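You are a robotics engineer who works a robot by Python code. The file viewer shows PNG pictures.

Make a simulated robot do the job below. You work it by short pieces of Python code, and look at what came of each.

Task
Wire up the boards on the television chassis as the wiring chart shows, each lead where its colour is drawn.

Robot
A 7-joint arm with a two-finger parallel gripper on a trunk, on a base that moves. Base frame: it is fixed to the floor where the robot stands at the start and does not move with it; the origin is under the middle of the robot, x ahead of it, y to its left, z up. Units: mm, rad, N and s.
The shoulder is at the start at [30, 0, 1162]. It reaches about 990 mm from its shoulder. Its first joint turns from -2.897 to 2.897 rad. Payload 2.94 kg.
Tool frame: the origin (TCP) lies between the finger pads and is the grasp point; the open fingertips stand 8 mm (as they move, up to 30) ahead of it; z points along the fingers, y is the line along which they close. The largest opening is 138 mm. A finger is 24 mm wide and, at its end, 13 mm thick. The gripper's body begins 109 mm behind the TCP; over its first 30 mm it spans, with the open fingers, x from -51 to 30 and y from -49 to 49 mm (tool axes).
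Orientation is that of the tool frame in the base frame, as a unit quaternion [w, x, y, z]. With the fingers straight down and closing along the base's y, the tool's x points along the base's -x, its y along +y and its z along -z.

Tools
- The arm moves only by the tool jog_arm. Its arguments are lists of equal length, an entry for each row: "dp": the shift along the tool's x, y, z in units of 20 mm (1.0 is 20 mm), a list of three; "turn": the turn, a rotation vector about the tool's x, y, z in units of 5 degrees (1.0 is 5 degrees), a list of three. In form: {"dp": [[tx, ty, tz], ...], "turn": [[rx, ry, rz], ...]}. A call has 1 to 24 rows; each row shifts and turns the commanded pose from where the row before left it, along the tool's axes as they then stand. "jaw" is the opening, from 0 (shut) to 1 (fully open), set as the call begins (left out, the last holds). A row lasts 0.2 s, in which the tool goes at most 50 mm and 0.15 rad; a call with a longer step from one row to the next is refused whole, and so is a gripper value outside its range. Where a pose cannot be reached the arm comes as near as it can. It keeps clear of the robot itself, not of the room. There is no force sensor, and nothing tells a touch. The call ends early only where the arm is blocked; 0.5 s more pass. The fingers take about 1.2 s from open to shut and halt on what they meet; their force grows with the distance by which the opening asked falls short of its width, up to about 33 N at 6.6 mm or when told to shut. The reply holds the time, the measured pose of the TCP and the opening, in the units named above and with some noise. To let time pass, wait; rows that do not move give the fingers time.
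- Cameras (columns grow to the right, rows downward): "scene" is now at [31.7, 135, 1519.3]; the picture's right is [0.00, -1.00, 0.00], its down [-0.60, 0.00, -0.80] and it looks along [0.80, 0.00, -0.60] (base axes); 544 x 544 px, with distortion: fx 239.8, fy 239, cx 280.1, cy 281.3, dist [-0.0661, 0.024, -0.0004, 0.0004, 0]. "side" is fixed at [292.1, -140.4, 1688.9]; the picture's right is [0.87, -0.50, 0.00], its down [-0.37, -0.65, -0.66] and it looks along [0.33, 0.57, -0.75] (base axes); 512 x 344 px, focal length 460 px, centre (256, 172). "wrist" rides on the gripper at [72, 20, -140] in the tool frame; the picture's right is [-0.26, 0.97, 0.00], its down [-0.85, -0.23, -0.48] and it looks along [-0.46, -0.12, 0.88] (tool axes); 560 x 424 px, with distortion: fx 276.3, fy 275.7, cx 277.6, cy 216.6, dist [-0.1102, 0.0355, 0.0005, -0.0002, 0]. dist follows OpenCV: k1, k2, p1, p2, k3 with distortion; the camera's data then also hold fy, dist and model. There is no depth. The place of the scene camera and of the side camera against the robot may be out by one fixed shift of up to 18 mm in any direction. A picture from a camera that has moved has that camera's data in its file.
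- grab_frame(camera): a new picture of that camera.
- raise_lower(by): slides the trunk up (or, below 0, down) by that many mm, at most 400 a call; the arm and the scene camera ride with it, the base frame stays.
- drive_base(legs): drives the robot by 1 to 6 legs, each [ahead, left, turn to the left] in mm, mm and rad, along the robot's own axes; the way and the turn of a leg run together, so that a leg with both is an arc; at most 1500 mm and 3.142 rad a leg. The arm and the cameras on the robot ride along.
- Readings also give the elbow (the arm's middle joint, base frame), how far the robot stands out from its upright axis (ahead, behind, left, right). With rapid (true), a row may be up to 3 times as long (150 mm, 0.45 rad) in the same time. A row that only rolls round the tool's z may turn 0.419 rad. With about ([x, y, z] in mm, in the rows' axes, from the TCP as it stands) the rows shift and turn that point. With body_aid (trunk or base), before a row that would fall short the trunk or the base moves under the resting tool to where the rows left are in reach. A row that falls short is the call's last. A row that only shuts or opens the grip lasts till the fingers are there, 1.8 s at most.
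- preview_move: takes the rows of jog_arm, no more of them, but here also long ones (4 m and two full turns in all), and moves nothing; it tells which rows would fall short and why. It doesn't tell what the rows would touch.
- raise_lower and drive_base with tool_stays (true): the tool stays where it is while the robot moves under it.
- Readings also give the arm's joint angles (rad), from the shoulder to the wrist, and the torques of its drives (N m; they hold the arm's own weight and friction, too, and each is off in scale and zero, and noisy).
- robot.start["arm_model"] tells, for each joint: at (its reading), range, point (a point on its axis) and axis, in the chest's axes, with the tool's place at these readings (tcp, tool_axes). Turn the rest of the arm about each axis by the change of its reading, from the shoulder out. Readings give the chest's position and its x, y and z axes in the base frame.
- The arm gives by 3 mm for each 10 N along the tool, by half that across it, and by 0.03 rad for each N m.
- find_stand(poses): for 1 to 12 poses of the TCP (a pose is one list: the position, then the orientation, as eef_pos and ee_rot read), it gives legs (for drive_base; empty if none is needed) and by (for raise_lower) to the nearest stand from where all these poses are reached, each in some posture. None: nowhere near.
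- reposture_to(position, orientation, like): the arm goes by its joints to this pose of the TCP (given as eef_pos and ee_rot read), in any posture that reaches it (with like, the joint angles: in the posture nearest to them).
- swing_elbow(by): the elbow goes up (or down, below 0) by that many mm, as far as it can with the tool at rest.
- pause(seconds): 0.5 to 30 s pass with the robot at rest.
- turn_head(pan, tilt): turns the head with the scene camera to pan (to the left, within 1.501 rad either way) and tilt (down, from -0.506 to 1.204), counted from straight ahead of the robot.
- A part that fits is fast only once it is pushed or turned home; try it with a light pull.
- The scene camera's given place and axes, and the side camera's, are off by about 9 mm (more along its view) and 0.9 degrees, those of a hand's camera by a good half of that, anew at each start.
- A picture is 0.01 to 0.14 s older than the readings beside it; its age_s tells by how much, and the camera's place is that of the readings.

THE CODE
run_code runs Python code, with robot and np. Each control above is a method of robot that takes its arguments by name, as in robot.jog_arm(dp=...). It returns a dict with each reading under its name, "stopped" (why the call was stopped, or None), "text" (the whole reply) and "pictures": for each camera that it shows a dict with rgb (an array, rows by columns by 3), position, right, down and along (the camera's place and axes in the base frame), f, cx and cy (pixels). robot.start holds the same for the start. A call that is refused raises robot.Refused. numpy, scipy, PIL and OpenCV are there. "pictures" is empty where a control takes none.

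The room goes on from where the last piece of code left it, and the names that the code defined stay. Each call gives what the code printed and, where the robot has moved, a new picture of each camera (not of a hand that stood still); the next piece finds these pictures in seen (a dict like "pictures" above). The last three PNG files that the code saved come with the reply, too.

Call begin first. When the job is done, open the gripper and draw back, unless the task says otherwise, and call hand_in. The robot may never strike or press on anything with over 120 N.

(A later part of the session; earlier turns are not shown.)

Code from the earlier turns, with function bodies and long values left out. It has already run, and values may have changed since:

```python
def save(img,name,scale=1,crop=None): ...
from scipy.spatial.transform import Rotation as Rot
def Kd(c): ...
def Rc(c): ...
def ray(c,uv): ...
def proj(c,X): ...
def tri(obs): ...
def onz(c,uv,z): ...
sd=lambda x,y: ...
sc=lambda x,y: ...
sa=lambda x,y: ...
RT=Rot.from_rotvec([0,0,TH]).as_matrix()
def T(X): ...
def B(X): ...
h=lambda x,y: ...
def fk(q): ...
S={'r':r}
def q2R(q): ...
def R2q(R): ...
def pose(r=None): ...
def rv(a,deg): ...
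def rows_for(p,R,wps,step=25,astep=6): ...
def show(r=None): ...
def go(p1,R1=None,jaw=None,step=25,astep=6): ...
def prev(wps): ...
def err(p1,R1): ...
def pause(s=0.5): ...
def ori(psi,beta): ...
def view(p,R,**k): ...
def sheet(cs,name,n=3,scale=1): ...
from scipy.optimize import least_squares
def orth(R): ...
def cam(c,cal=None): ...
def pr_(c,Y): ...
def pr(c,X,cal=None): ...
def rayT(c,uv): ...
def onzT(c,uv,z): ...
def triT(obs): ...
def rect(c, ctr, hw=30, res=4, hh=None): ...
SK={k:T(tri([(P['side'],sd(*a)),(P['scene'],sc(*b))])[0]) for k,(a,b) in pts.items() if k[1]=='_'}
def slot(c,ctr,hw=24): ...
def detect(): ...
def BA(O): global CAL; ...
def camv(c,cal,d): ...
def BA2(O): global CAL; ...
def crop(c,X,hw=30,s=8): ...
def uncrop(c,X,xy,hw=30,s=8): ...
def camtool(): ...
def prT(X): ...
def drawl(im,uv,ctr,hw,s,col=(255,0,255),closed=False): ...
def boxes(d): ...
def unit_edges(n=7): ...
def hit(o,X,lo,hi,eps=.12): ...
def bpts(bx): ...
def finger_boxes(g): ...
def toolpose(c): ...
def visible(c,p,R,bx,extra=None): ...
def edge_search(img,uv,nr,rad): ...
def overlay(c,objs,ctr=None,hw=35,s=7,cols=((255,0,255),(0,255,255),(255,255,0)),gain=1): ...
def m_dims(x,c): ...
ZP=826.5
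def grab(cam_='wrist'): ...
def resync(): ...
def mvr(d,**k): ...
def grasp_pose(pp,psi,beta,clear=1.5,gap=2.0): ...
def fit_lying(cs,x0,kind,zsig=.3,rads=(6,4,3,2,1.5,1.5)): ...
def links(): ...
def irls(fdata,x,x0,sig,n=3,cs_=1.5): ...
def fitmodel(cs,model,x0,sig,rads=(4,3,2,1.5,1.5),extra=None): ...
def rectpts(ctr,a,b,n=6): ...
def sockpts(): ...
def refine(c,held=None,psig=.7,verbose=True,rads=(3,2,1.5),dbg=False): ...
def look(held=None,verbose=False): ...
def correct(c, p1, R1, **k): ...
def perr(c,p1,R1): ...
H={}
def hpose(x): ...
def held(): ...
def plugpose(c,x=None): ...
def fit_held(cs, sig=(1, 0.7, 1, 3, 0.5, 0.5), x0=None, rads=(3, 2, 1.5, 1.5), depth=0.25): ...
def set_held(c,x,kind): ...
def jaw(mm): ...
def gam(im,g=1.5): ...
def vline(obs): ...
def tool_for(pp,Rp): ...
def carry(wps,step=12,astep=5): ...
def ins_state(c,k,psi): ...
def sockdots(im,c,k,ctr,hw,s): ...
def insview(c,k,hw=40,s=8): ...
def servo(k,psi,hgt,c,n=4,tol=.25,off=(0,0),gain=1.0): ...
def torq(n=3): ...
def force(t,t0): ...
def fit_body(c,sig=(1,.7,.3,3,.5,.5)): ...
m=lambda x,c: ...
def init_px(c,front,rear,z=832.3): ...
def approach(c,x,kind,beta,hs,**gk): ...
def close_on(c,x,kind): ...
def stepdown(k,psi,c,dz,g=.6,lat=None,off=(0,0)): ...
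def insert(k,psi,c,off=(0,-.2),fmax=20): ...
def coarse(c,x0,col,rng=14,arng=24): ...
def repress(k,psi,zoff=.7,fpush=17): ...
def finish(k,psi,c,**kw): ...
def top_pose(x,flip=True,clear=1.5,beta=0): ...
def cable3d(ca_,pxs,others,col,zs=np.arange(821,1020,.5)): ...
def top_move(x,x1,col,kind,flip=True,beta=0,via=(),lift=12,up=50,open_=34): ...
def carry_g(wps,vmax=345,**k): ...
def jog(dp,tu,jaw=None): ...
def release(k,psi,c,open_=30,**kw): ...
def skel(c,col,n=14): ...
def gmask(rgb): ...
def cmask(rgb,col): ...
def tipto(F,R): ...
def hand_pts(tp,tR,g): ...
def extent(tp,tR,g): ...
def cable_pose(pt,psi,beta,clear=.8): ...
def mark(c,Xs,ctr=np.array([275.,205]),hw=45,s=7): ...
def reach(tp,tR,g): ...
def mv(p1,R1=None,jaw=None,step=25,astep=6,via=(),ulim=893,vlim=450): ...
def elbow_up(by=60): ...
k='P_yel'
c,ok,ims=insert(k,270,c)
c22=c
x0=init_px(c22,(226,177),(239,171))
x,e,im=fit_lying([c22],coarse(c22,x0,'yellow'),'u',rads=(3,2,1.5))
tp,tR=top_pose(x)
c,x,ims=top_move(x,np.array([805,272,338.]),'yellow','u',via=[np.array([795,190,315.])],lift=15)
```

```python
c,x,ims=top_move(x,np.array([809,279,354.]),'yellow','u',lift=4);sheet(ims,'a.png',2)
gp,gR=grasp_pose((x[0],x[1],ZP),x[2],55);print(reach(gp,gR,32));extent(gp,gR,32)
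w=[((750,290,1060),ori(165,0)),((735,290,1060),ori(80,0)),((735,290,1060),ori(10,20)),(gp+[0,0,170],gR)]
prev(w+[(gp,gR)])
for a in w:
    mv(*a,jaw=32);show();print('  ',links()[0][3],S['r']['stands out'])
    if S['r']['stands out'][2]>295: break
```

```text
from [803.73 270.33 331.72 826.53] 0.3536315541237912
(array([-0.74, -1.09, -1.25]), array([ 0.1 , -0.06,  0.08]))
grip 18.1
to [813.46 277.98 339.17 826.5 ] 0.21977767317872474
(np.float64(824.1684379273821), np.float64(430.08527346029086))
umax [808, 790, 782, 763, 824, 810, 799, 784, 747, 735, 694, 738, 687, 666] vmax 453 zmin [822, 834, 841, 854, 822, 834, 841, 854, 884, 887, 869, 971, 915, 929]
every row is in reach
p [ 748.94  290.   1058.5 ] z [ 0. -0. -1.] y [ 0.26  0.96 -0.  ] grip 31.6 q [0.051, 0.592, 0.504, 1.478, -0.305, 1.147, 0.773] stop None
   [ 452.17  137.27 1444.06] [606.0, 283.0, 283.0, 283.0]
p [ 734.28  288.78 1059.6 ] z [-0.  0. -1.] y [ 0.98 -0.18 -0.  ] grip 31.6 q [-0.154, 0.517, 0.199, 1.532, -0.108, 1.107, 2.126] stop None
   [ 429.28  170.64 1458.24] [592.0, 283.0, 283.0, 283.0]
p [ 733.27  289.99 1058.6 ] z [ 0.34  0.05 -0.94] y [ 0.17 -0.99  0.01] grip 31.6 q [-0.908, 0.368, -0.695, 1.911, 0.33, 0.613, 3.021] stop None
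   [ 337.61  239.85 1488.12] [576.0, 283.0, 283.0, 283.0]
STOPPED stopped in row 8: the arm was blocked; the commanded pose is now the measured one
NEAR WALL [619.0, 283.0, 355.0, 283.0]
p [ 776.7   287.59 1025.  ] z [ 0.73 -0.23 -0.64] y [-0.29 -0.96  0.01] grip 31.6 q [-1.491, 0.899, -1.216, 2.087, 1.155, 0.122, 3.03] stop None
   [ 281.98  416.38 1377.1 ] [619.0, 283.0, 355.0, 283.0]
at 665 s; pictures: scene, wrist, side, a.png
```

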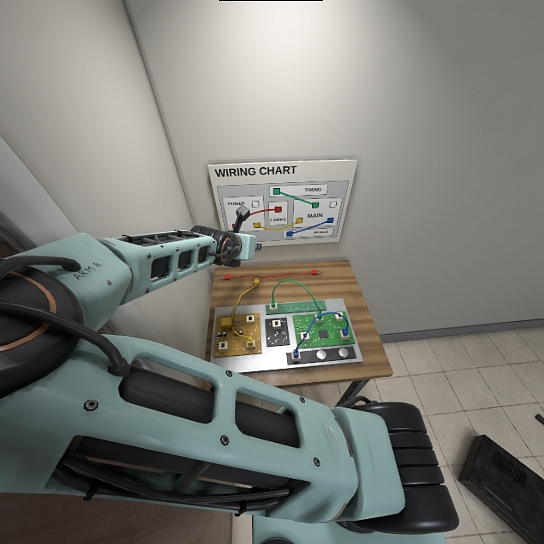

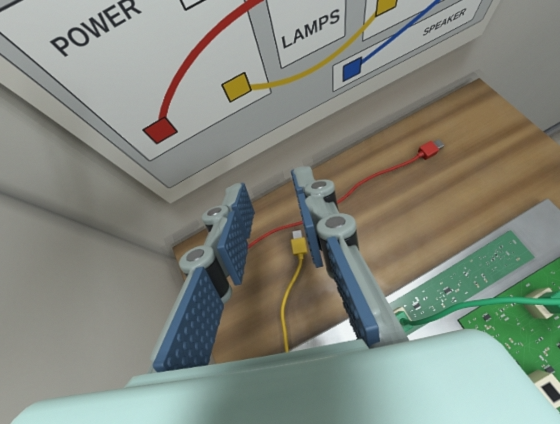

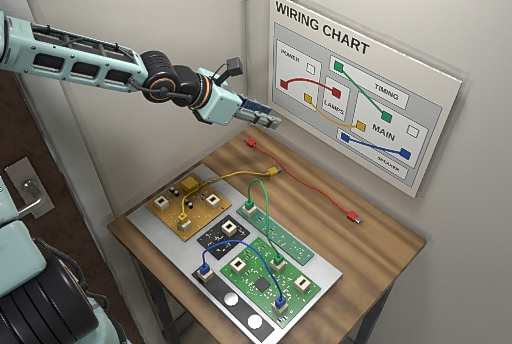

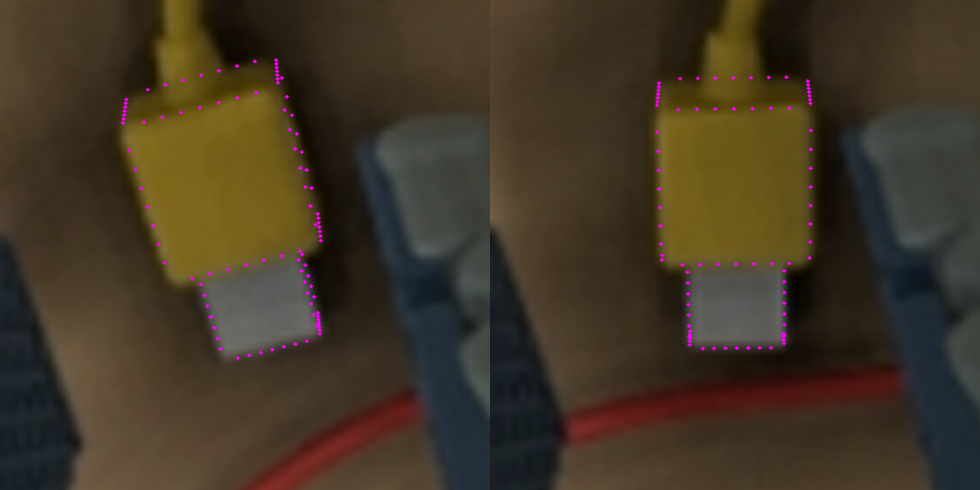

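```python
print(S['r']['text'])
p_,R_=S['cmd']
for i in range(4):
    p_,R_=S['cmd'];mv(p_+[-4,-8,5],rv([0,0,1],8)@R_,step=5,astep=3);show();print('  ',links()[0][3],S['r']['stands out'],S['r']['joint torques'])
    if S['r']['stands out'][2]>356: break
```

```text
time: 664.5
eef_pos: [671.6, 484.7, 1025.0]
ee_rot: [0.009, 0.906, -0.01, 0.422]
grip_width: 31.6
joint angles: [-1.491, 0.899, -1.216, 2.087, 1.155, 0.122, 3.03]
joint torques: [-1.98, -7.57, -8.36, -3.21, 0.07, -0.98, -0.06]
elbow: [158.0, 478.4, 1375.1]
trunk travel left (down, up): [-382.0, 72.0]
robot x, y, heading: [156.7, 183.2, 0.271]
stands out: [619.0, 283.0, 355.0, 283.0]
chest position: [155.1, 179.0, 1161.7]
chest axes: [[0.9633, 0.2683, -0.0001], [-0.2683, 0.9633, 0.0022], [0.0007, -0.0021, 1.0]]
head pan, tilt: [-0.099, 0.85]
p [ 773.74  283.64 1028.8 ] z [ 0.76 -0.13 -0.64] y [-0.16 -0.99  0.01] grip 31.6 q [-1.197, 0.536, -0.824, 2.176, 1.023, -0.201, 2.812] stop None
   [ 324.85  314.22 1457.71] [611.0, 283.0, 283.0, 283.0] [-0.07, -9.86, -4.97, -4.26, 0.01, -0.9, -0.08]
p [ 768.98  273.96 1036.6 ] z [ 0.77 -0.03 -0.64] y [-0.02 -1.    0.01] grip 31.6 q [-0.864, 0.38, -0.503, 2.25, 0.696, -0.311, 2.866] stop None
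   [ 343.46  245.46 1485.05] [604.0, 283.0, 283.0, 283.0] [-0.41, -10.11, -2.13, -4.63, -0.1, -0.89, -0.02]
p [ 764.79  265.58 1039.7 ] z [ 0.76  0.08 -0.65] y [ 0.12 -0.99  0.01] grip 31.6 q [-0.543, 0.3, -0.246, 2.297, 0.342, -0.318, 2.983] stop None
   [ 348.97  196.47 1494.96] [602.0, 283.0, 283.0, 283.0] [0.18, -10.26, -0.32, -4.39, -0.1, -0.99, 0.0]
p [ 759.84  258.23 1045.1 ] z [ 0.74  0.19 -0.64] y [ 0.26 -0.97  0.01] grip 31.6 q [-0.019, 0.269, 0.211, 2.323, 0.042, -0.318, 3.028] stop None
   [ 354.41  141.96 1499.  ] [601.0, 283.0, 283.0, 283.0] [-0.71, -9.94, 0.78, -4.56, 0.0, -1.0, 0.01]
at 669 s; pictures: scene, wrist, side
```

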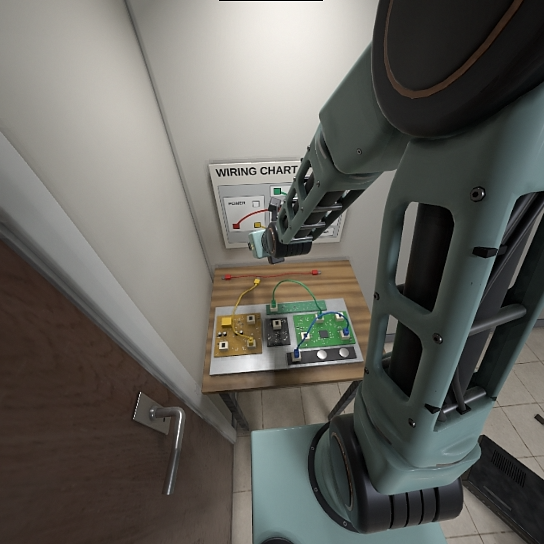

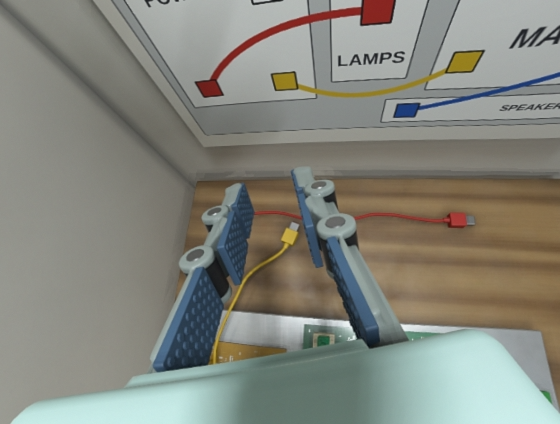

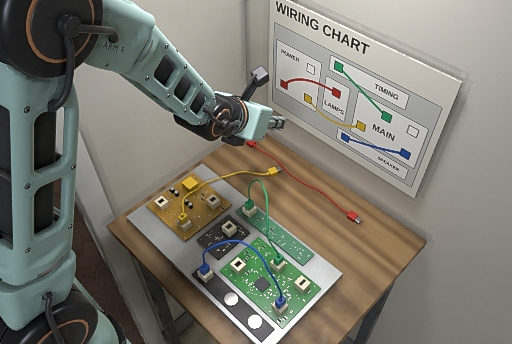

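```python
def chest():
    r=S['r'];return T(r['chest position']),RT.T@np.array(r['chest axes']).T
def fkT(q):
    cp_,cR=chest();p,R,ps,as_=fk(q);return cp_+cR@p,cR@R,cp_+ps@cR.T,as_@cR.T
def swivel(ps):
    s,e_,w_=ps[1],ps[3],ps[5];n=(w_-s)/np.linalg.norm(w_-s);up=np.array([0,0,1.]);up=up-n*(up@n);up/=np.linalg.norm(up);lf=np.cross(up,n);d=e_-s
    return np.degrees(np.arctan2(d@lf,d@up))     # + = elbow to the left
def ik(tp,tR,sw,qs):
    def f(q):
        p,R,ps,_=fkT(q);return np.r_[(p-tp)/100,Rot.from_matrix(R@tR.T).as_rotvec(),np.radians(swivel(ps)-sw),1e-3*(q-qs)]
    r_=least_squares(f,qs,max_nfev=60);return r_.x,np.linalg.norm(r_.fun[:7])
def postures(tp,tR,sws=(-50,-35,-20,0,15)):
    for sw in sws:
        q,e=ik(tp,tR,sw,np.array([0,.7,0,1.8,0,.8,0.]))
        w=lambda a:(a+np.pi)%(2*np.pi)-np.pi
        q=w(q);q2=q.copy();q2[4]=w(q[4]+np.pi);q2[5]=-q[5];q2[6]=w(q[6]+np.pi)
        print('sw',sw,'e %.3f'%e,'elbow',fkT(q)[2][3].round(),q,'| wrist flip',q2[4:])
print(swivel(links()[0]))
gp,gR=grasp_pose((x[0],x[1],ZP),x[2],55)
print('grasp');postures(gp,gR);print('hover');postures(gp+[0,0,150],gR)
print('alt right');postures(*grasp_pose((785,130,ZP),280,55))
H['x']=np.array([-1,0,38.2,35.,0,0]);print('M_yel left');postures(*tool_for(SK['M_yel'],ori(90,0)))
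```

```text
-3.2346581481896517
grasp
sw -50 e 0.000 elbow [ 577.  113. 1247.] [ 0.13  1.27  0.85  1.97 -2.34  1.45 -0.69] | wrist flip [ 0.81 -1.45  2.45]
sw -35 e 0.000 elbow [ 562.  167. 1293.] [-0.04  1.12  0.64  1.97 -2.22  1.29 -0.54] | wrist flip [ 0.92 -1.29  2.6 ]
sw -20 e 0.000 elbow [ 535.  226. 1324.] [-0.25  1.01  0.39  1.97 -2.13  1.11 -0.41] | wrist flip [ 1.01 -1.11  2.73]
sw 0 e 0.000 elbow [ 487.  308. 1340.] [-0.59  0.96  0.    1.97 -2.04  0.85 -0.23] | wrist flip [ 1.1  -0.85  2.91]
sw 15 e 0.000 elbow [ 445.  365. 1331.] [-0.85  0.99 -0.29  1.97 -2.    0.65 -0.09] | wrist flip [ 1.14 -0.65  3.05]
hover
sw -50 e 0.000 elbow [ 534.   74. 1342.] [ 0.29  1.    1.14  2.07 -2.09  1.46 -0.9 ] | wrist flip [ 1.05 -1.46  2.24]
sw -35 e 0.000 elbow [ 504.  120. 1393.] [ 0.14  0.81  0.91  2.07 -1.98  1.26 -0.8 ] | wrist flip [ 1.16 -1.26  2.34]
sw -20 e 0.000 elbow [ 467.  175. 1428.] [-0.1   0.66  0.59  2.07 -1.89  1.05 -0.71] | wrist flip [ 1.26 -1.05  2.43]
sw 0 e 0.000 elbow [ 412.  257. 1445.] [-0.59  0.57  0.    2.07 -1.77  0.75 -0.61] | wrist flip [ 1.37 -0.75  2.53]
sw 15 e 0.000 elbow [ 370.  319. 1435.] [-0.98  0.62 -0.46  2.07 -1.69  0.53 -0.55] | wrist flip [ 1.45 -0.53  2.59]
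alt right
sw -50 e 0.000 elbow [ 586.  135. 1205.] [ 0.06  1.39  0.85  1.38 -1.69  1.76 -0.5 ] | wrist flip [ 1.45 -1.76  2.64]
sw -35 e 0.000 elbow [ 577.  174. 1239.] [-0.06  1.28  0.62  1.38 -1.49  1.59 -0.5 ] | wrist flip [ 1.65 -1.59  2.64]
sw -20 e 0.000 elbow [ 563.  218. 1262.] [-0.21  1.2   0.36  1.38 -1.29  1.42 -0.53] | wrist flip [ 1.85 -1.42  2.61]
sw 0 e 0.000 elbow [ 536.  281. 1273.] [-0.45  1.16  0.    1.38 -1.    1.22 -0.62] | wrist flip [ 2.14 -1.22  2.52]
sw 15 e 0.000 elbow [ 512.  327. 1267.] [-0.62  1.18 -0.27  1.38 -0.75  1.09 -0.74] | wrist flip [ 2.39 -1.09  2.4 ]
M_yel left
sw -50 e 0.000 elbow [ 537.   47. 1325.] [ 0.36  1.05  1.06  2.2  -1.34  1.5  -3.1 ] | wrist flip [ 1.81 -1.5   0.04]
sw -35 e 0.000 elbow [ 514.  100. 1378.] [ 0.2   0.86  0.85  2.2  -1.21  1.27  3.11] | wrist flip [ 1.93 -1.27 -0.03]
sw -20 e 0.000 elbow [ 483.  163. 1414.] [-0.05  0.71  0.54  2.2  -1.05  1.06  3.  ] | wrist flip [ 2.09 -1.06 -0.14]
sw 0 e 0.000 elbow [ 434.  253. 1432.] [-0.53  0.63  0.    2.2  -0.75  0.81  2.76] | wrist flip [ 2.39 -0.81 -0.38]
sw 15 e 0.000 elbow [ 393.  319. 1421.] [-0.9   0.68 -0.42  2.2  -0.42  0.68  2.47] | wrist flip [ 2.72 -0.68 -0.67]
at 669 s; pictures: none, as the robot has not moved
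```

```python
def forecast(wps,sw=None,n=6):
    p,R=S['cmd'];q=np.array(S['r']['joint angles']);sw0=swivel(links()[0]);sw=sw0 if sw is None else sw
    for j,(pb,Rb) in enumerate(wps):
        w_=Rot.from_matrix(R.T@Rb).as_rotvec();Q=[];E=[]
        for t in np.linspace(0,1,n+1)[1:]:
            q,e=ik(p+t*(np.array(pb)-p),R@Rot.from_rotvec(w_*t).as_matrix(),sw0+(sw-sw0)*(t if j==0 else 1),q);Q.append(q);E.append(fkT(q)[2][3])
        Q=np.array(Q);print('q',q,'max|q5|,|q7|,q4 %.2f %.2f %.2f min|q6| %.2f'%(abs(Q[:,4]).max(),abs(Q[:,6]).max(),Q[:,3].max(),abs(Q[:,5]).min()),'elbow v %.0f'%np.max(np.array(E)[:,1]),'e %.3f'%e)
        p,R=np.array(pb,float),Rb
class Guard(Exception): pass
def jog(dp,tu,jaw=None):
    i=0
    while i<len(dp):
        r0=S['r'];e0=T(r0['elbow'])[1];q_=np.abs(r0['joint angles'])
        n=1 if (e0>290 or q_[6]>2.75 or q_[4]>2.6) else 2 if e0>170 else 4
        kw=dict(dp=dp[i:i+n],turn=tu[i:i+n])
        if jaw is not None and i==0: kw['jaw']=float(jaw)
        r=robot.jog_arm(**kw);S['r']=r;i+=n;e1=T(r['elbow'])[1];q1=np.abs(r['joint angles'])
        why=None
        if r['stopped']: why='stopped: '+r['stopped']
        elif (e1>335 and e1>e0+.5) or (r['stands out'][2]>305 and r['stands out'][2]>r0['stands out'][2]): why='elbow near wall'
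        elif (q1[6]>2.9 and q1[6]>q_[6]+.02) or (q1[4]>2.75 and q1[4]>q_[4]+.02): why='joint limit'
        if why:
            resync();show();print(links()[0][3],r['stands out']);raise Guard(why)
    return True
w=[((745,130,1070),ori(22,35)),((720,120,1080),ori(70,5)),((680,140,1080),ori(170,0))]
forecast(w)
for a in w: mv(*a);show()
```

```text
q [ 0.42  0.19  0.28  2.14 -2.4  -0.37  5.1 ] max|q5|,|q7|,q4 2.40 5.10 2.31 min|q6| 0.16 elbow v 132 e 0.000
q [ 0.19  0.37  0.15  1.69 -3.11 -1.06  4.99] max|q5|,|q7|,q4 3.11 5.17 2.06 min|q6| 0.50 elbow v 107 e 0.000
q [ 0.14  0.29  0.19  1.81 -3.2  -1.05  3.39] max|q5|,|q7|,q4 3.20 4.72 1.81 min|q6| 1.05 elbow v 120 e 0.000
p [ 745.25  128.52 1069.6 ] z [ 0.53  0.21 -0.82] y [ 0.37 -0.93  0.  ] grip 31.6 q [1.101, 0.342, 1.068, 2.142, -0.03, 0.284, 2.642] stop None
p [ 720.81  121.59 1080.1 ] z [ 0.03  0.07 -1.  ] y [ 0.94 -0.34  0.  ] grip 31.6 q [0.787, 0.546, 0.981, 1.686, -0.419, 1.126, 2.21] stop None
p [ 680.08  141.61 1080.  ] z [-0.   -0.01 -1.  ] y [ 0.17  0.99 -0.01] grip 31.6 q [0.953, 0.709, 1.393, 1.806, -0.74, 1.285, 0.812] stop None
at 682 s; pictures: scene, wrist, side
```

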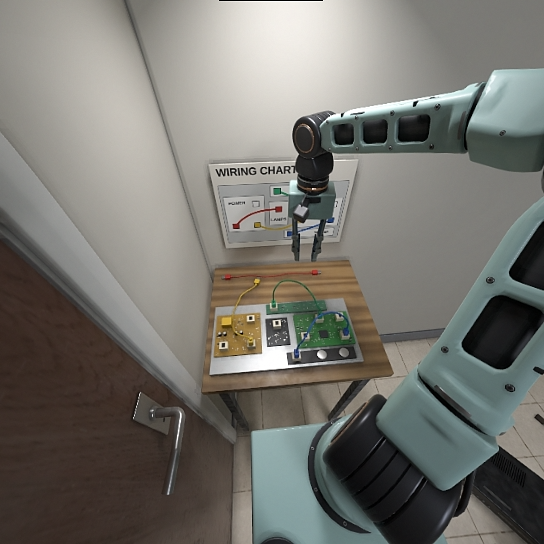

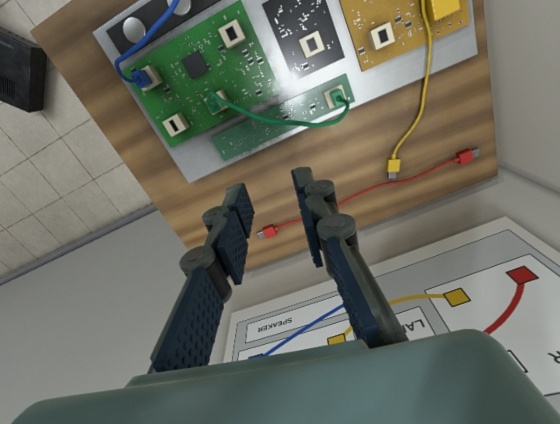

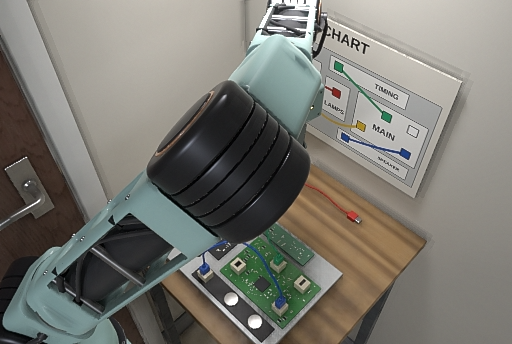

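```python
elbow_up(80)
def arc(mid,n_,rad,ts,R): return [tipto(np.array(mid)+rad*(np.sin(np.radians(t))*np.array(n_)+np.cos(np.radians(t))*np.array([0,0,1])),R) for t in ts]
R_=ori(238,0)
w=arc((641,151,870),(.925,-.38,0),106,(15,30,45,56,63),ori(245,0))
forecast([tipto((643,150,1015),R_),tipto((643,150,976),R_)]+w[-1:])
mv(*tipto((643,150,1015),R_),jaw=26);c=look();a=mark(c,[(642,148.4,990),(628.5,133.7,986.5),(655,168,989.5)],hw=70,s=4)
correct(c,*tipto((643,150,976),R_),step=8);c=look();b=mark(c,[(642,148.4,990),(628.5,133.7,986.5),(655,168,989.5)],hw=70,s=4)
sheet([a,b],'a.png',2);show()
```

```text
elbow [ 361.54   95.25 1493.75] [537.0, 283.0, 283.0, 283.0] [0.387, 0.314, 0.494, 1.806, -0.178, 1.066, 0.344]
q [ 0.46  0.28  0.58  1.98 -0.19  0.93 -0.8 ] max|q5|,|q7|,q4 0.19 0.80 1.98 min|q6| 0.93 elbow v 94 e 0.000
q [ 0.38  0.34  0.49  2.03 -0.21  0.83 -0.78] max|q5|,|q7|,q4 0.21 0.80 2.03 min|q6| 0.83 elbow v 93 e 0.000
q [ 0.25  0.61  0.28  1.76 -0.22  0.81 -1.  ] max|q5|,|q7|,q4 0.22 1.00 1.99 min|q6| 0.80 elbow v 92 e 0.000
p [ 642.54  149.21 1003.7 ] z [ 0. -0. -1.] y [-0.85  0.53 -0.  ] grip 25.6 q [0.517, 0.363, 0.649, 2.039, -0.298, 0.827, -0.703] stop None
at 690 s; pictures: scene, wrist, side, a.png
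```

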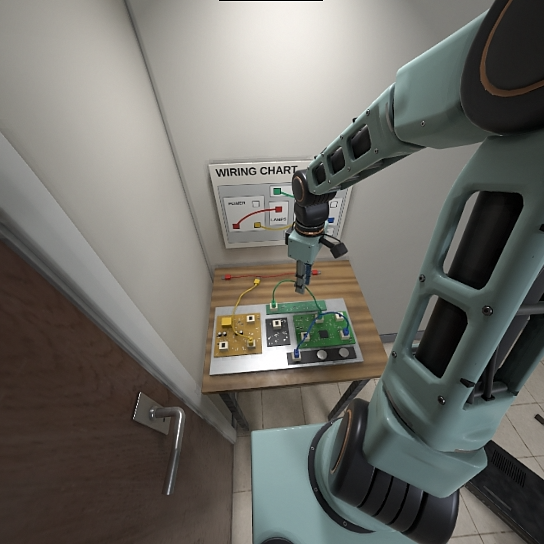

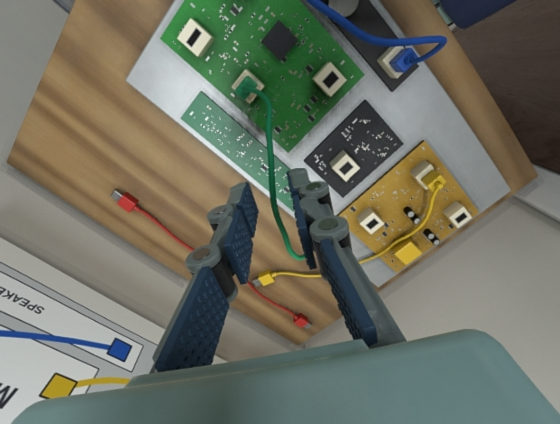

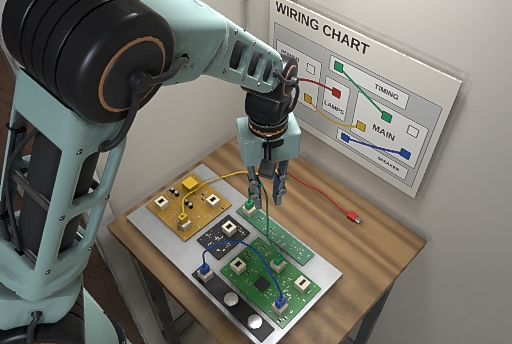

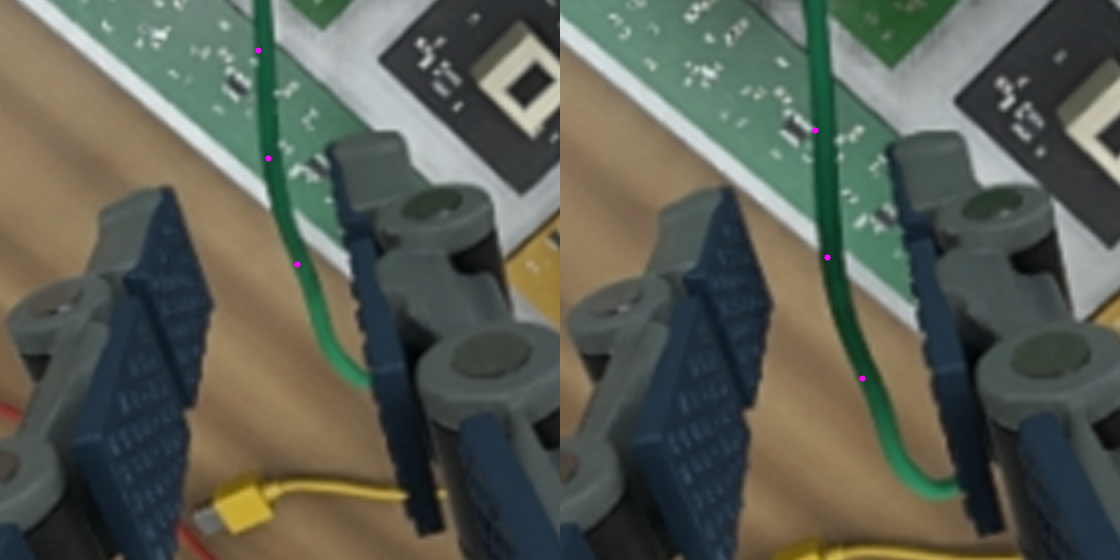

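```python
print(jaw(9));mv(*w[3],via=w[:3],step=8);c=look();a=crop(c,np.array([275.,205]),90,3)
mv(*w[1],via=[w[2]],step=8);jaw(30);c=look();b=crop(c,np.array([275.,205]),90,3)
mvr([0,0,70],step=15)
R_=ori(280,0)
w=arc((527,99,870),(.948,.318,0),104,(-8,-22,-36,-48,-58),ori(285,0))
forecast([tipto((541,104,1030),R_),tipto((541,104,973),R_)]+w[-1:])
mv(*tipto((541,104,1030),R_),jaw=26);c=look();correct(c,*tipto((541,104,973),R_),step=8);c=look()
d_=mark(c,[(543.6,92,983.5),(541.5,103.6,987.5),(537,121,984)],hw=90,s=3)
sheet([a,b,d_],'a.png',3);show()
```

```text
9.8
q [ 1.77  0.24  1.8   2.28 -0.29  0.94 -1.53] max|q5|,|q7|,q4 0.30 1.53 2.28 min|q6| 0.94 elbow v 60 e 0.000
q [ 1.32  0.26  1.33  2.35 -0.37  0.76 -1.47] max|q5|,|q7|,q4 0.37 1.52 2.35 min|q6| 0.76 elbow v 49 e 0.000
q [ 1.83  0.26  1.62  2.66 -0.51  0.55 -1.59] max|q5|,|q7|,q4 0.51 1.59 2.66 min|q6| 0.55 elbow v 42 e 0.000
p [ 540.91  103.41 1003.4 ] z [-0.01  0.   -1.  ] y [-0.98 -0.17  0.01] grip 25.7 q [0.836, 0.11, 0.775, 2.351, -0.119, 0.719, -1.719] stop None
at 707 s; pictures: scene, wrist, side, a.png
```

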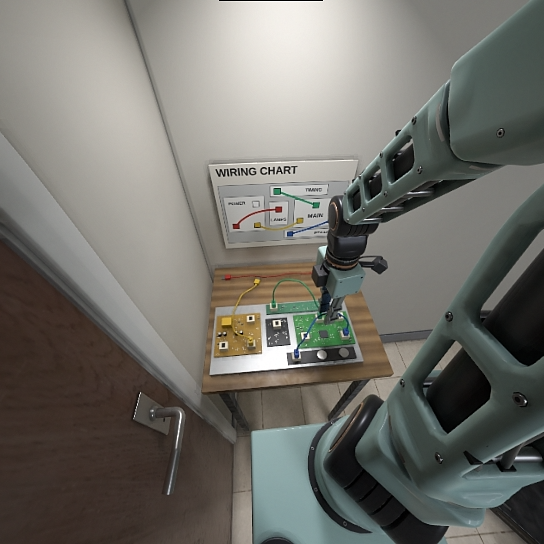

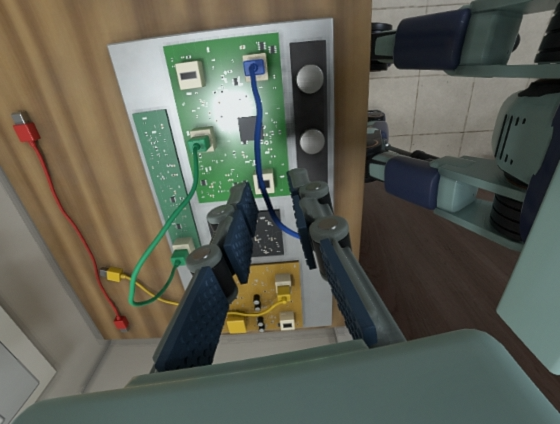

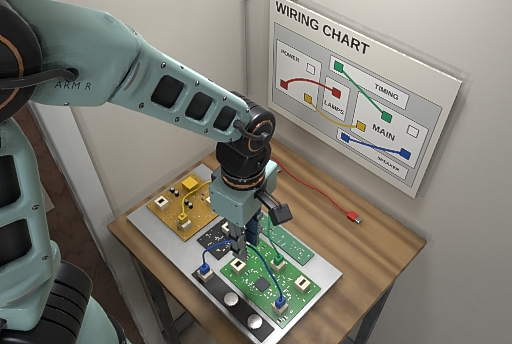

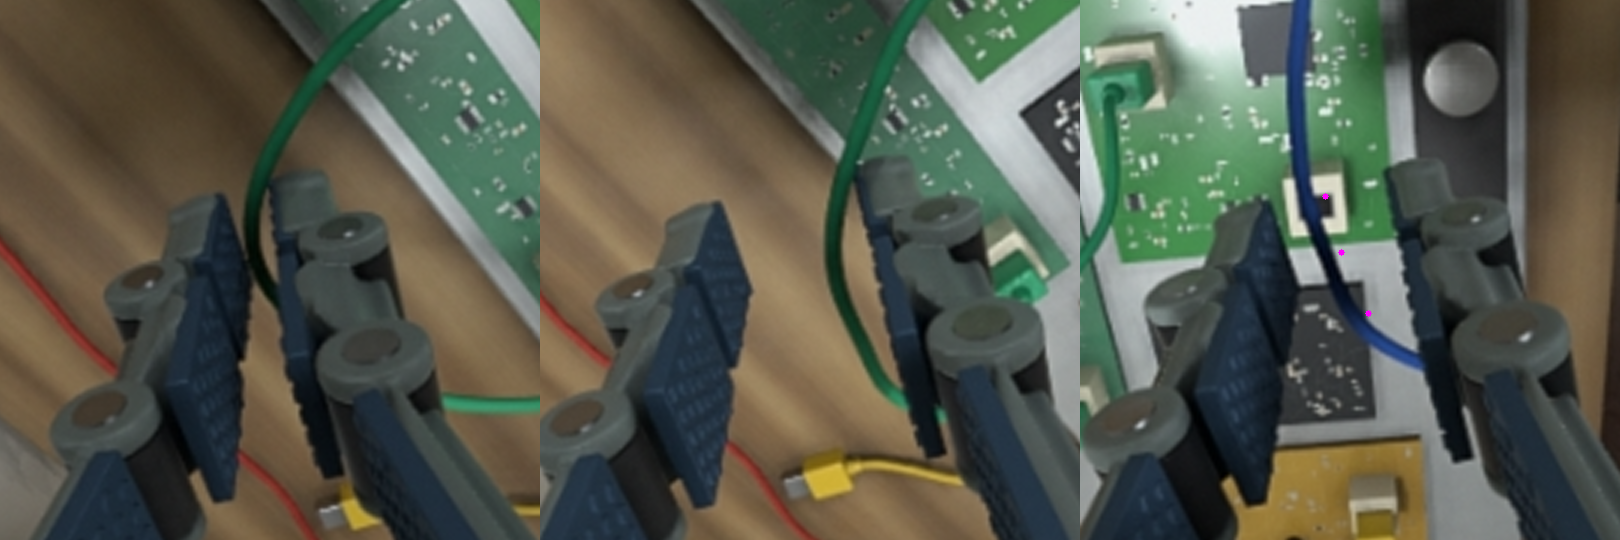

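```python
mvr([0,0,85],step=15)
gp,gR=grasp_pose((x[0],x[1],ZP),x[2],55)
w=[((700,120,1080),ori(285,30)),((760,200,1070),ori(315,50)),(gp+[0,0,150],gR),(gp,gR)]
forecast(w,sw=-20);print([np.round(reach(a,b,32)) for a,b in w])
```

```text
q [ 3.55 -0.45  3.98  1.86 -0.91  1.24 -1.01] max|q5|,|q7|,q4 0.91 2.01 2.18 min|q6| 0.95 elbow v 216 e 0.000
q [ 3.23 -0.52  3.88  1.97 -1.43  1.2  -0.9 ] max|q5|,|q7|,q4 1.43 0.99 1.97 min|q6| 1.20 elbow v 138 e 0.000
q [ 3.05 -0.66  3.73  2.07 -1.89  1.04 -0.71] max|q5|,|q7|,q4 1.89 0.87 2.07 min|q6| 1.04 elbow v 176 e 0.000
q [ 2.89 -1.01  3.53  1.97 -2.13  1.11 -0.41] max|q5|,|q7|,q4 2.13 0.65 2.07 min|q6| 1.05 elbow v 226 e 0.000
[array([740., 313.]), array([802., 409.]), array([824., 430.]), array([824., 430.])]
at 710 s; pictures: scene, wrist, side
```

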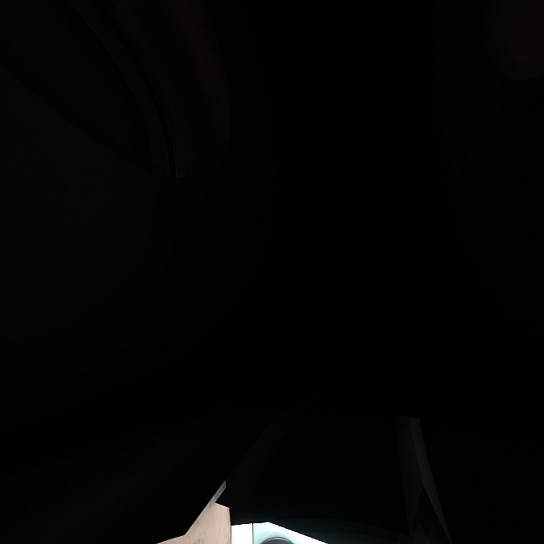

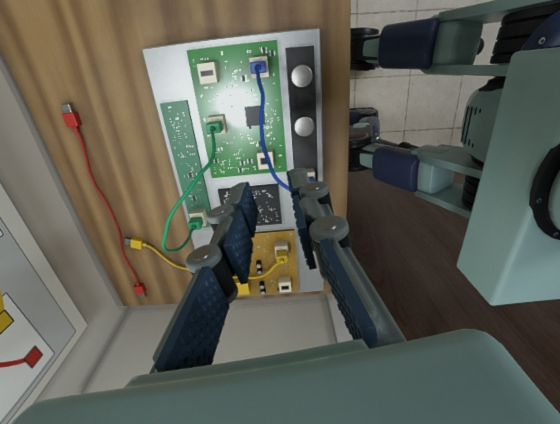

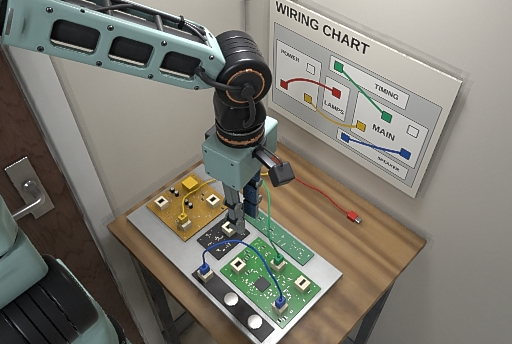

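```python
show();print(links()[0][3],swivel(links()[0]))
mv((680,110,1080),ori(280,5));show();print(links()[0][3],swivel(links()[0]))
mv(*w[0]);show();print(links()[0][3],swivel(links()[0]))
```

```text
p [ 539.65  104.49 1086.9 ] z [-0. -0. -1.] y [-0.98 -0.17  0.  ] grip 25.7 q [1.538, -0.361, 1.244, 2.234, 0.391, 1.063, -2.257] stop None
[ 254.84  251.2  1501.32] 23.249689315471723
p [ 679.93  109.27 1081.2 ] z [ 0.01 -0.08 -1.  ] y [-0.99 -0.17  0.01] grip 25.7 q [2.224, -0.564, 1.916, 1.819, 0.497, 1.131, -2.204] stop None
[ 374.72  274.76 1458.05] 33.09942125795727
p [ 697.93  117.67 1080.3 ] z [ 0.11 -0.4  -0.91] y [-0.97 -0.24 -0.01] grip 25.7 q [1.97, -0.719, 1.796, 1.852, 0.349, 0.972, -2.042] stop None
[ 351.35  344.25 1425.87] [541.0, 283.0, 285.0, 283.0]
Traceback (most recent call last):
  File "code86", line 4, in <module>
    mv(*w[0]);show();print(links()[0][3],swivel(links()[0]))
    ~~^^^^^^^
  File "code74", line 16, in mv
    return _mv(p1,R1,jaw,step,astep,via)
  File "code18", line 16, in mv
    ok=jog(*rows_for(p,R,list(via)+[(p1,R1)],step,astep),None if jaw is None else jaw/138)
  File "code82", line 24, in jog
    resync();show();print(links()[0][3],r['stands out']);raise Guard(why)
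                                                         ^^^^^^^^^^^^^^^^
Guard: elbow near wall
at 716 s; pictures: scene, wrist, side
```

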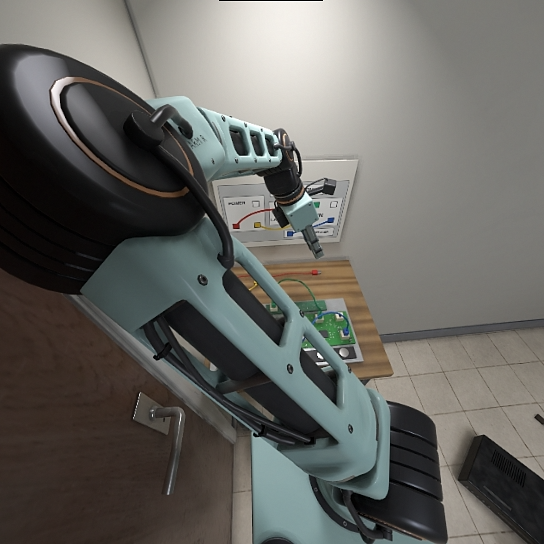

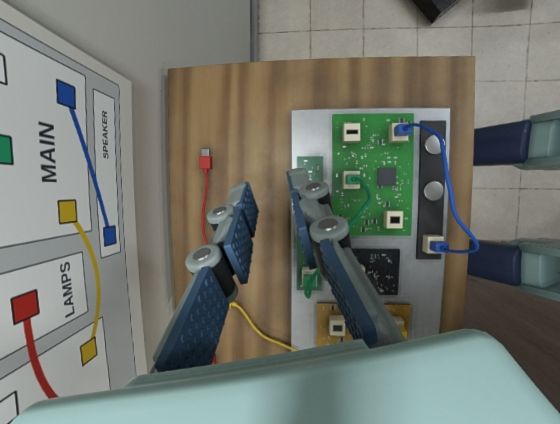

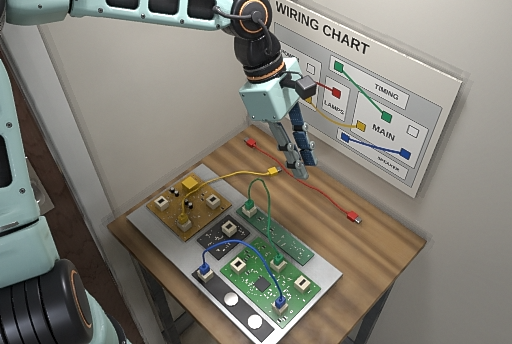

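```python
mv((680,90,1090),ori(275,5));show();print(links()[0][3])
mv((590,0,1130),ori(230,0));show();print(links()[0][3],swivel(links()[0]))
p_,R_=S['cmd'];qa=np.array(S['r']['joint angles'])
qb,e=ik(p_,R_,-10,np.array([.6,.2,.3,2.,0,1.,-.5]));print(qb,e)
for t in np.linspace(0,1,7):
    p,R,ps,_=fkT(qa+t*(qb-qa));print('tcp',p.round(),'elbow',ps[3].round(),'wrist',ps[5].round())
```

```text
p [ 679.31   89.83 1089.2 ] z [ 0.01 -0.09 -1.  ] y [-1.   -0.09  0.  ] grip 25.7 q [2.251, -0.56, 1.894, 1.806, 0.489, 1.15, -2.155] stop None
[ 377.46  269.34 1459.22]
p [ 588.14    0.55 1129.7 ] z [-0. -0. -1.] y [-0.77  0.64 -0.  ] grip 25.7 q [2.197, -0.494, 1.513, 1.953, 0.517, 1.262, -1.735] stop None
[ 352.62  250.54 1479.2 ] 33.895287031074346
[ 1.48  0.16  1.23  1.95 -0.16  1.15 -1.06] 8.742161142228047e-06
tcp [ 588.    1. 1129.] elbow [ 353.  251. 1479.] wrist [ 588.    1. 1401.]
tcp [ 583.    6. 1146.] elbow [ 320.  232. 1496.] wrist [ 580.    9. 1418.]
tcp [ 578.    7. 1157.] elbow [ 293.  207. 1509.] wrist [ 573.   11. 1429.]
tcp [ 576.    6. 1160.] elbow [ 273.  176. 1517.] wrist [ 570.    9. 1432.]
tcp [ 578.    3. 1157.] elbow [ 261.  142. 1521.] wrist [ 572.    5. 1429.]
tcp [ 582.    1. 1147.] elbow [ 258.  105. 1520.] wrist [ 578.    2. 1419.]
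tcp [ 590.   -0. 1130.] elbow [ 264.   69. 1515.] wrist [ 590.    0. 1402.]
at 723 s; pictures: scene, wrist, side
```

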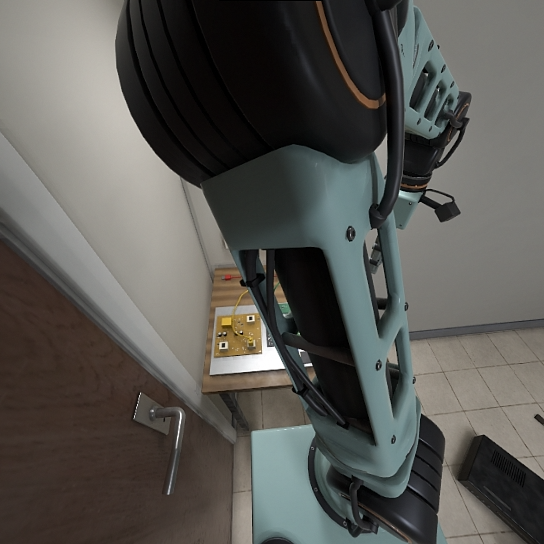

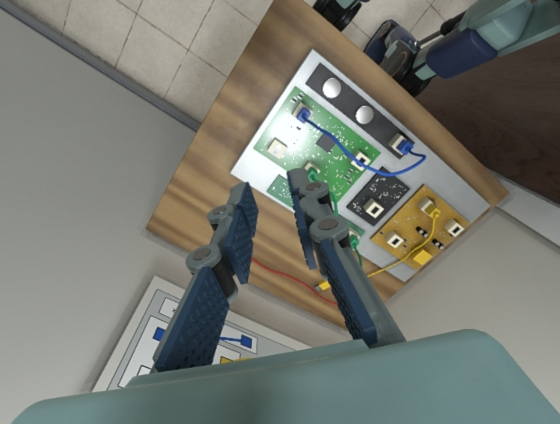

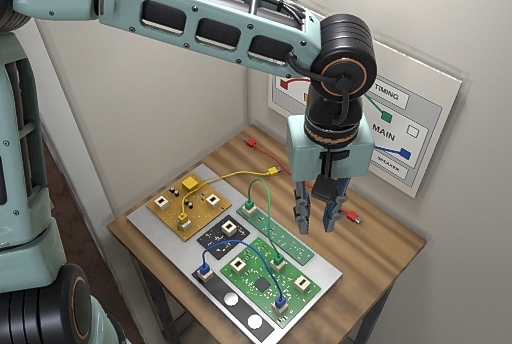

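```python
elbow_up(60)
p_,R_=S['cmd'];qa=np.array(S['r']['joint angles']);print(swivel(links()[0]))
tgt=(np.array([620.,0,1110]),ori(220,0))
qb,e=ik(*tgt,-8,np.array([.6,.3,.3,2.,0,1.,-.5]));print(qb,e)
hd=T(seen['scene']['position'])
for t in np.linspace(0,1,9):
    p,R,ps,_=fkT(qa+t*(qb-qa));print('tcp',p.round(),'elbow',ps[3].round(),'head dist %.0f'%np.linalg.norm(ps[3]-hd))
```

```text
elbow [ 298.35  164.41 1513.93] [448.0, 283.0, 283.0, 283.0] [2.306, -0.175, 1.848, 1.95, 0.176, 1.15, -1.4]
11.378495706566516
[ 0.95  0.19  0.69  1.89 -0.14  1.1  -0.9 ] 2.8820391262743624e-06
tcp [ 588.    0. 1129.] elbow [ 299.  165. 1514.] head dist 127
tcp [ 592.    0. 1145.] elbow [ 282.  158. 1517.] head dist 122
tcp [ 595.    0. 1156.] elbow [ 269.  147. 1520.] head dist 126
tcp [ 599.   -0. 1161.] elbow [ 261.  134. 1521.] head dist 135
tcp [ 603.   -1. 1161.] elbow [ 258.  118. 1521.] head dist 149
tcp [ 607.   -2. 1155.] elbow [ 261.  103. 1520.] head dist 164
tcp [ 612.   -2. 1144.] elbow [ 269.   88. 1517.] head dist 180
tcp [ 616.   -1. 1129.] elbow [ 282.   77. 1514.] head dist 195
tcp [ 620.   -0. 1110.] elbow [ 300.   69. 1509.] head dist 208
at 724 s; pictures: scene, wrist, side
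```

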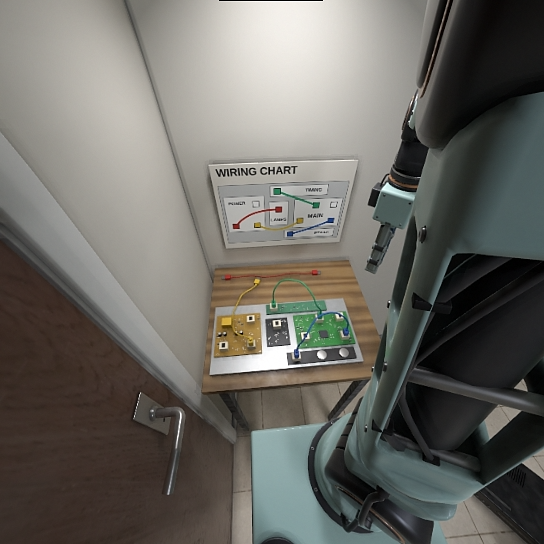

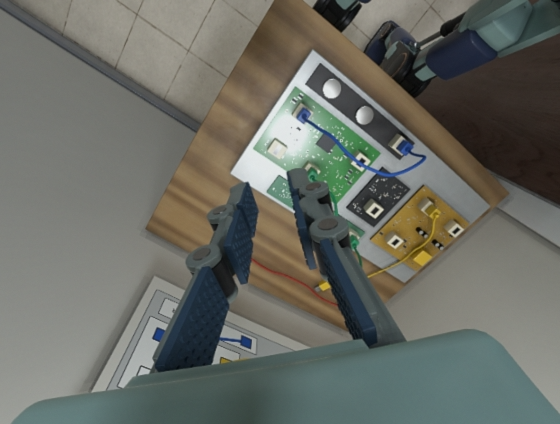

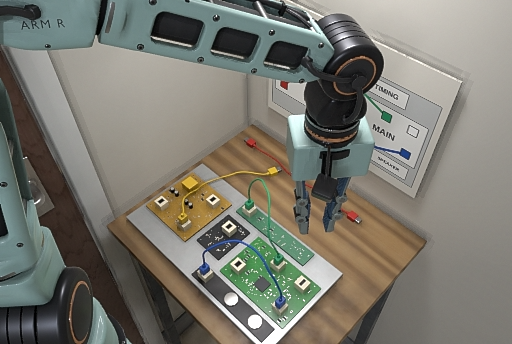

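```python
r=robot.reposture_to(position=B(tgt[0]).tolist(),orientation=R2q(RT@tgt[1]),like=qb.tolist());S['r']=r;resync();show();print(links()[0][3],swivel(links()[0]))
mv((700,60,1080),ori(250,10));show();print(links()[0][3],swivel(links()[0]))
forecast(w,sw=-20)
```

```text
p [ 620.94   -0.15 1110.7 ] z [ 0.01 -0.   -1.  ] y [-0.64  0.77 -0.01] grip 25.7 q [0.93, 0.187, 0.674, 1.899, -0.129, 1.094, -0.902] stop None
[ 298.91   71.69 1509.89] -7.543048546004255
p [ 697.66   58.69 1081.  ] z [-0.06 -0.16 -0.98] y [-0.94  0.34  0.  ] grip 25.7 q [0.606, 0.463, 0.716, 1.688, -0.49, 1.216, -0.956] stop None
[ 389.91   47.49 1471.83] -18.27020700531148
q [ 0.41  0.45  0.84  1.86 -0.92  1.24 -1.01] max|q5|,|q7|,q4 0.92 1.01 1.86 min|q6| 1.22 elbow v 86 e 0.000
q [ 0.09  0.53  0.74  1.97 -1.43  1.19 -0.9 ] max|q5|,|q7|,q4 1.43 0.99 1.97 min|q6| 1.19 elbow v 138 e 0.000
q [-0.1   0.66  0.59  2.07 -1.89  1.04 -0.71] max|q5|,|q7|,q4 1.89 0.87 2.07 min|q6| 1.04 elbow v 176 e 0.000
q [-0.25  1.02  0.39  1.97 -2.13  1.1  -0.41] max|q5|,|q7|,q4 2.13 0.65 2.06 min|q6| 1.05 elbow v 226 e 0.000
at 730 s; pictures: scene, wrist, side
```

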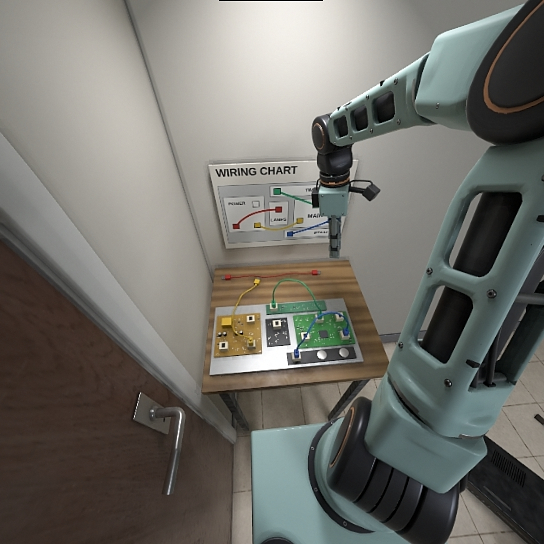

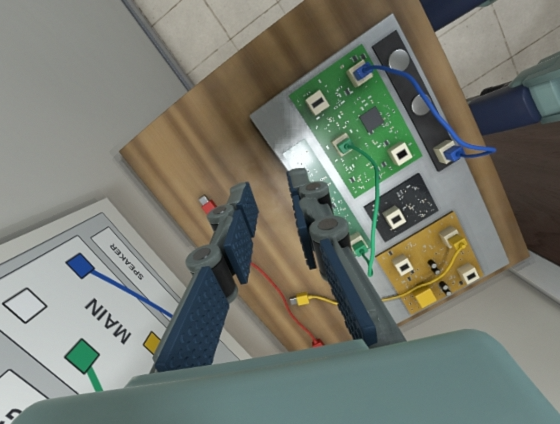

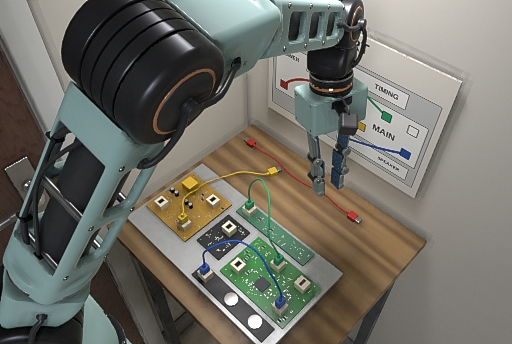

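```python
for a in w[:3]:
    mv(*a,jaw=32);show();print('  ',links()[0][3],swivel(links()[0]),S['r']['stands out'])
c=look()
x,e,im=fit_lying([c],coarse(c,x,'yellow',6,8),'u',rads=(3,2,1.5));print(x,e)
```

```text
p [ 696.7   120.71 1079.7 ] z [ 0.12 -0.48 -0.87] y [-0.96 -0.26  0.01] grip 31.7 q [0.339, 0.417, 0.744, 1.864, -0.871, 1.21, -1.037] stop None
   [ 393.04   99.15 1480.07] -16.845745556063335 [540.0, 283.0, 283.0, 283.0]
p [ 759.23  201.01 1069.9 ] z [ 0.54 -0.54 -0.64] y [-0.7  -0.71  0.  ] grip 31.7 q [0.07, 0.513, 0.71, 1.972, -1.421, 1.183, -0.902] stop None
   [ 427.72  141.91 1462.69] -18.99813722453656 [604.0, 283.0, 283.0, 283.0]
p [ 781.98  289.76 1000.1 ] z [ 0.76 -0.29 -0.58] y [-0.36 -0.94  0.01] grip 31.7 q [-0.066, 0.672, 0.637, 2.072, -1.888, 1.073, -0.728] stop None
   [ 471.05  170.01 1426.41] -21.731376809781075 [625.0, 283.0, 293.0, 283.0]
[813.36 277.68 340.97 826.46] 0.3762861319807999
at 737 s; pictures: scene, wrist, side
```

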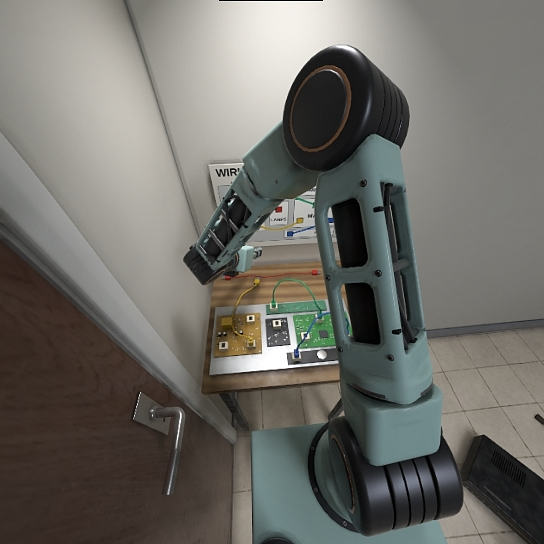

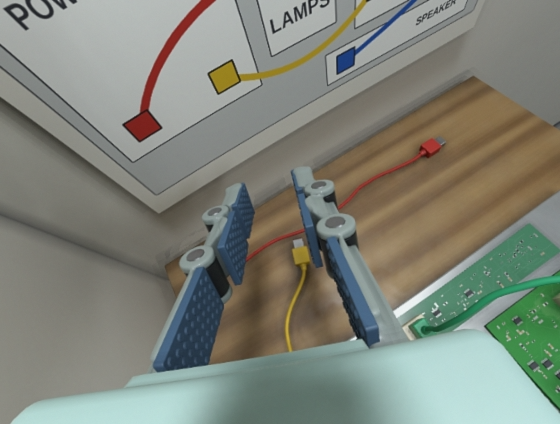

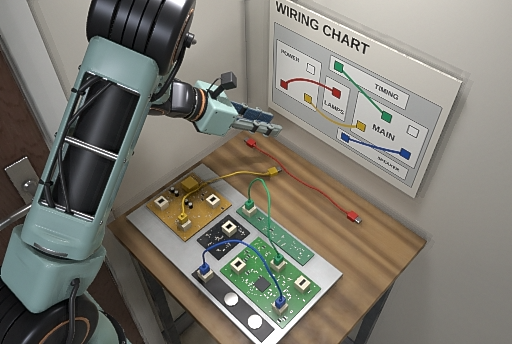

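```python
c,x,ims=approach(c,x,'u',55,[80,40,18,7]);sheet(ims,'a.png',4);show();print(links()[0][3],S['r']['stands out'])
```

```text
80 plug [814.18 277.35 340.78 826.43] 0.32 err [-0.2   0.03 -0.04] [ 0.01 -0.09  0.28]
40 plug [812.99 277.81 340.49 826.38] 0.41 err [ 0.52 -0.74 -0.25] [ 0.08 -0.08  0.38]
18 plug [812.86 279.17 341.09 826.33] 0.42 err [ 0.5   0.37 -0.85] [-0.03 -0.1  -0.5 ]
7 plug [813.8  278.18 339.51 826.23] 0.52 err [-1.16 -1.83  0.56] [0.07 0.42 1.  ]
p [782.99 286.68 856.4 ] z [ 0.77 -0.27 -0.58] y [-0.33 -0.94  0.  ] grip 31.7 q [-0.131, 1.028, 0.513, 2.0, -2.189, 1.169, -0.476] stop None
[ 546.12  192.63 1321.66] [626.0, 283.0, 285.0, 283.0]
at 746 s; pictures: scene, wrist, side, a.png
```

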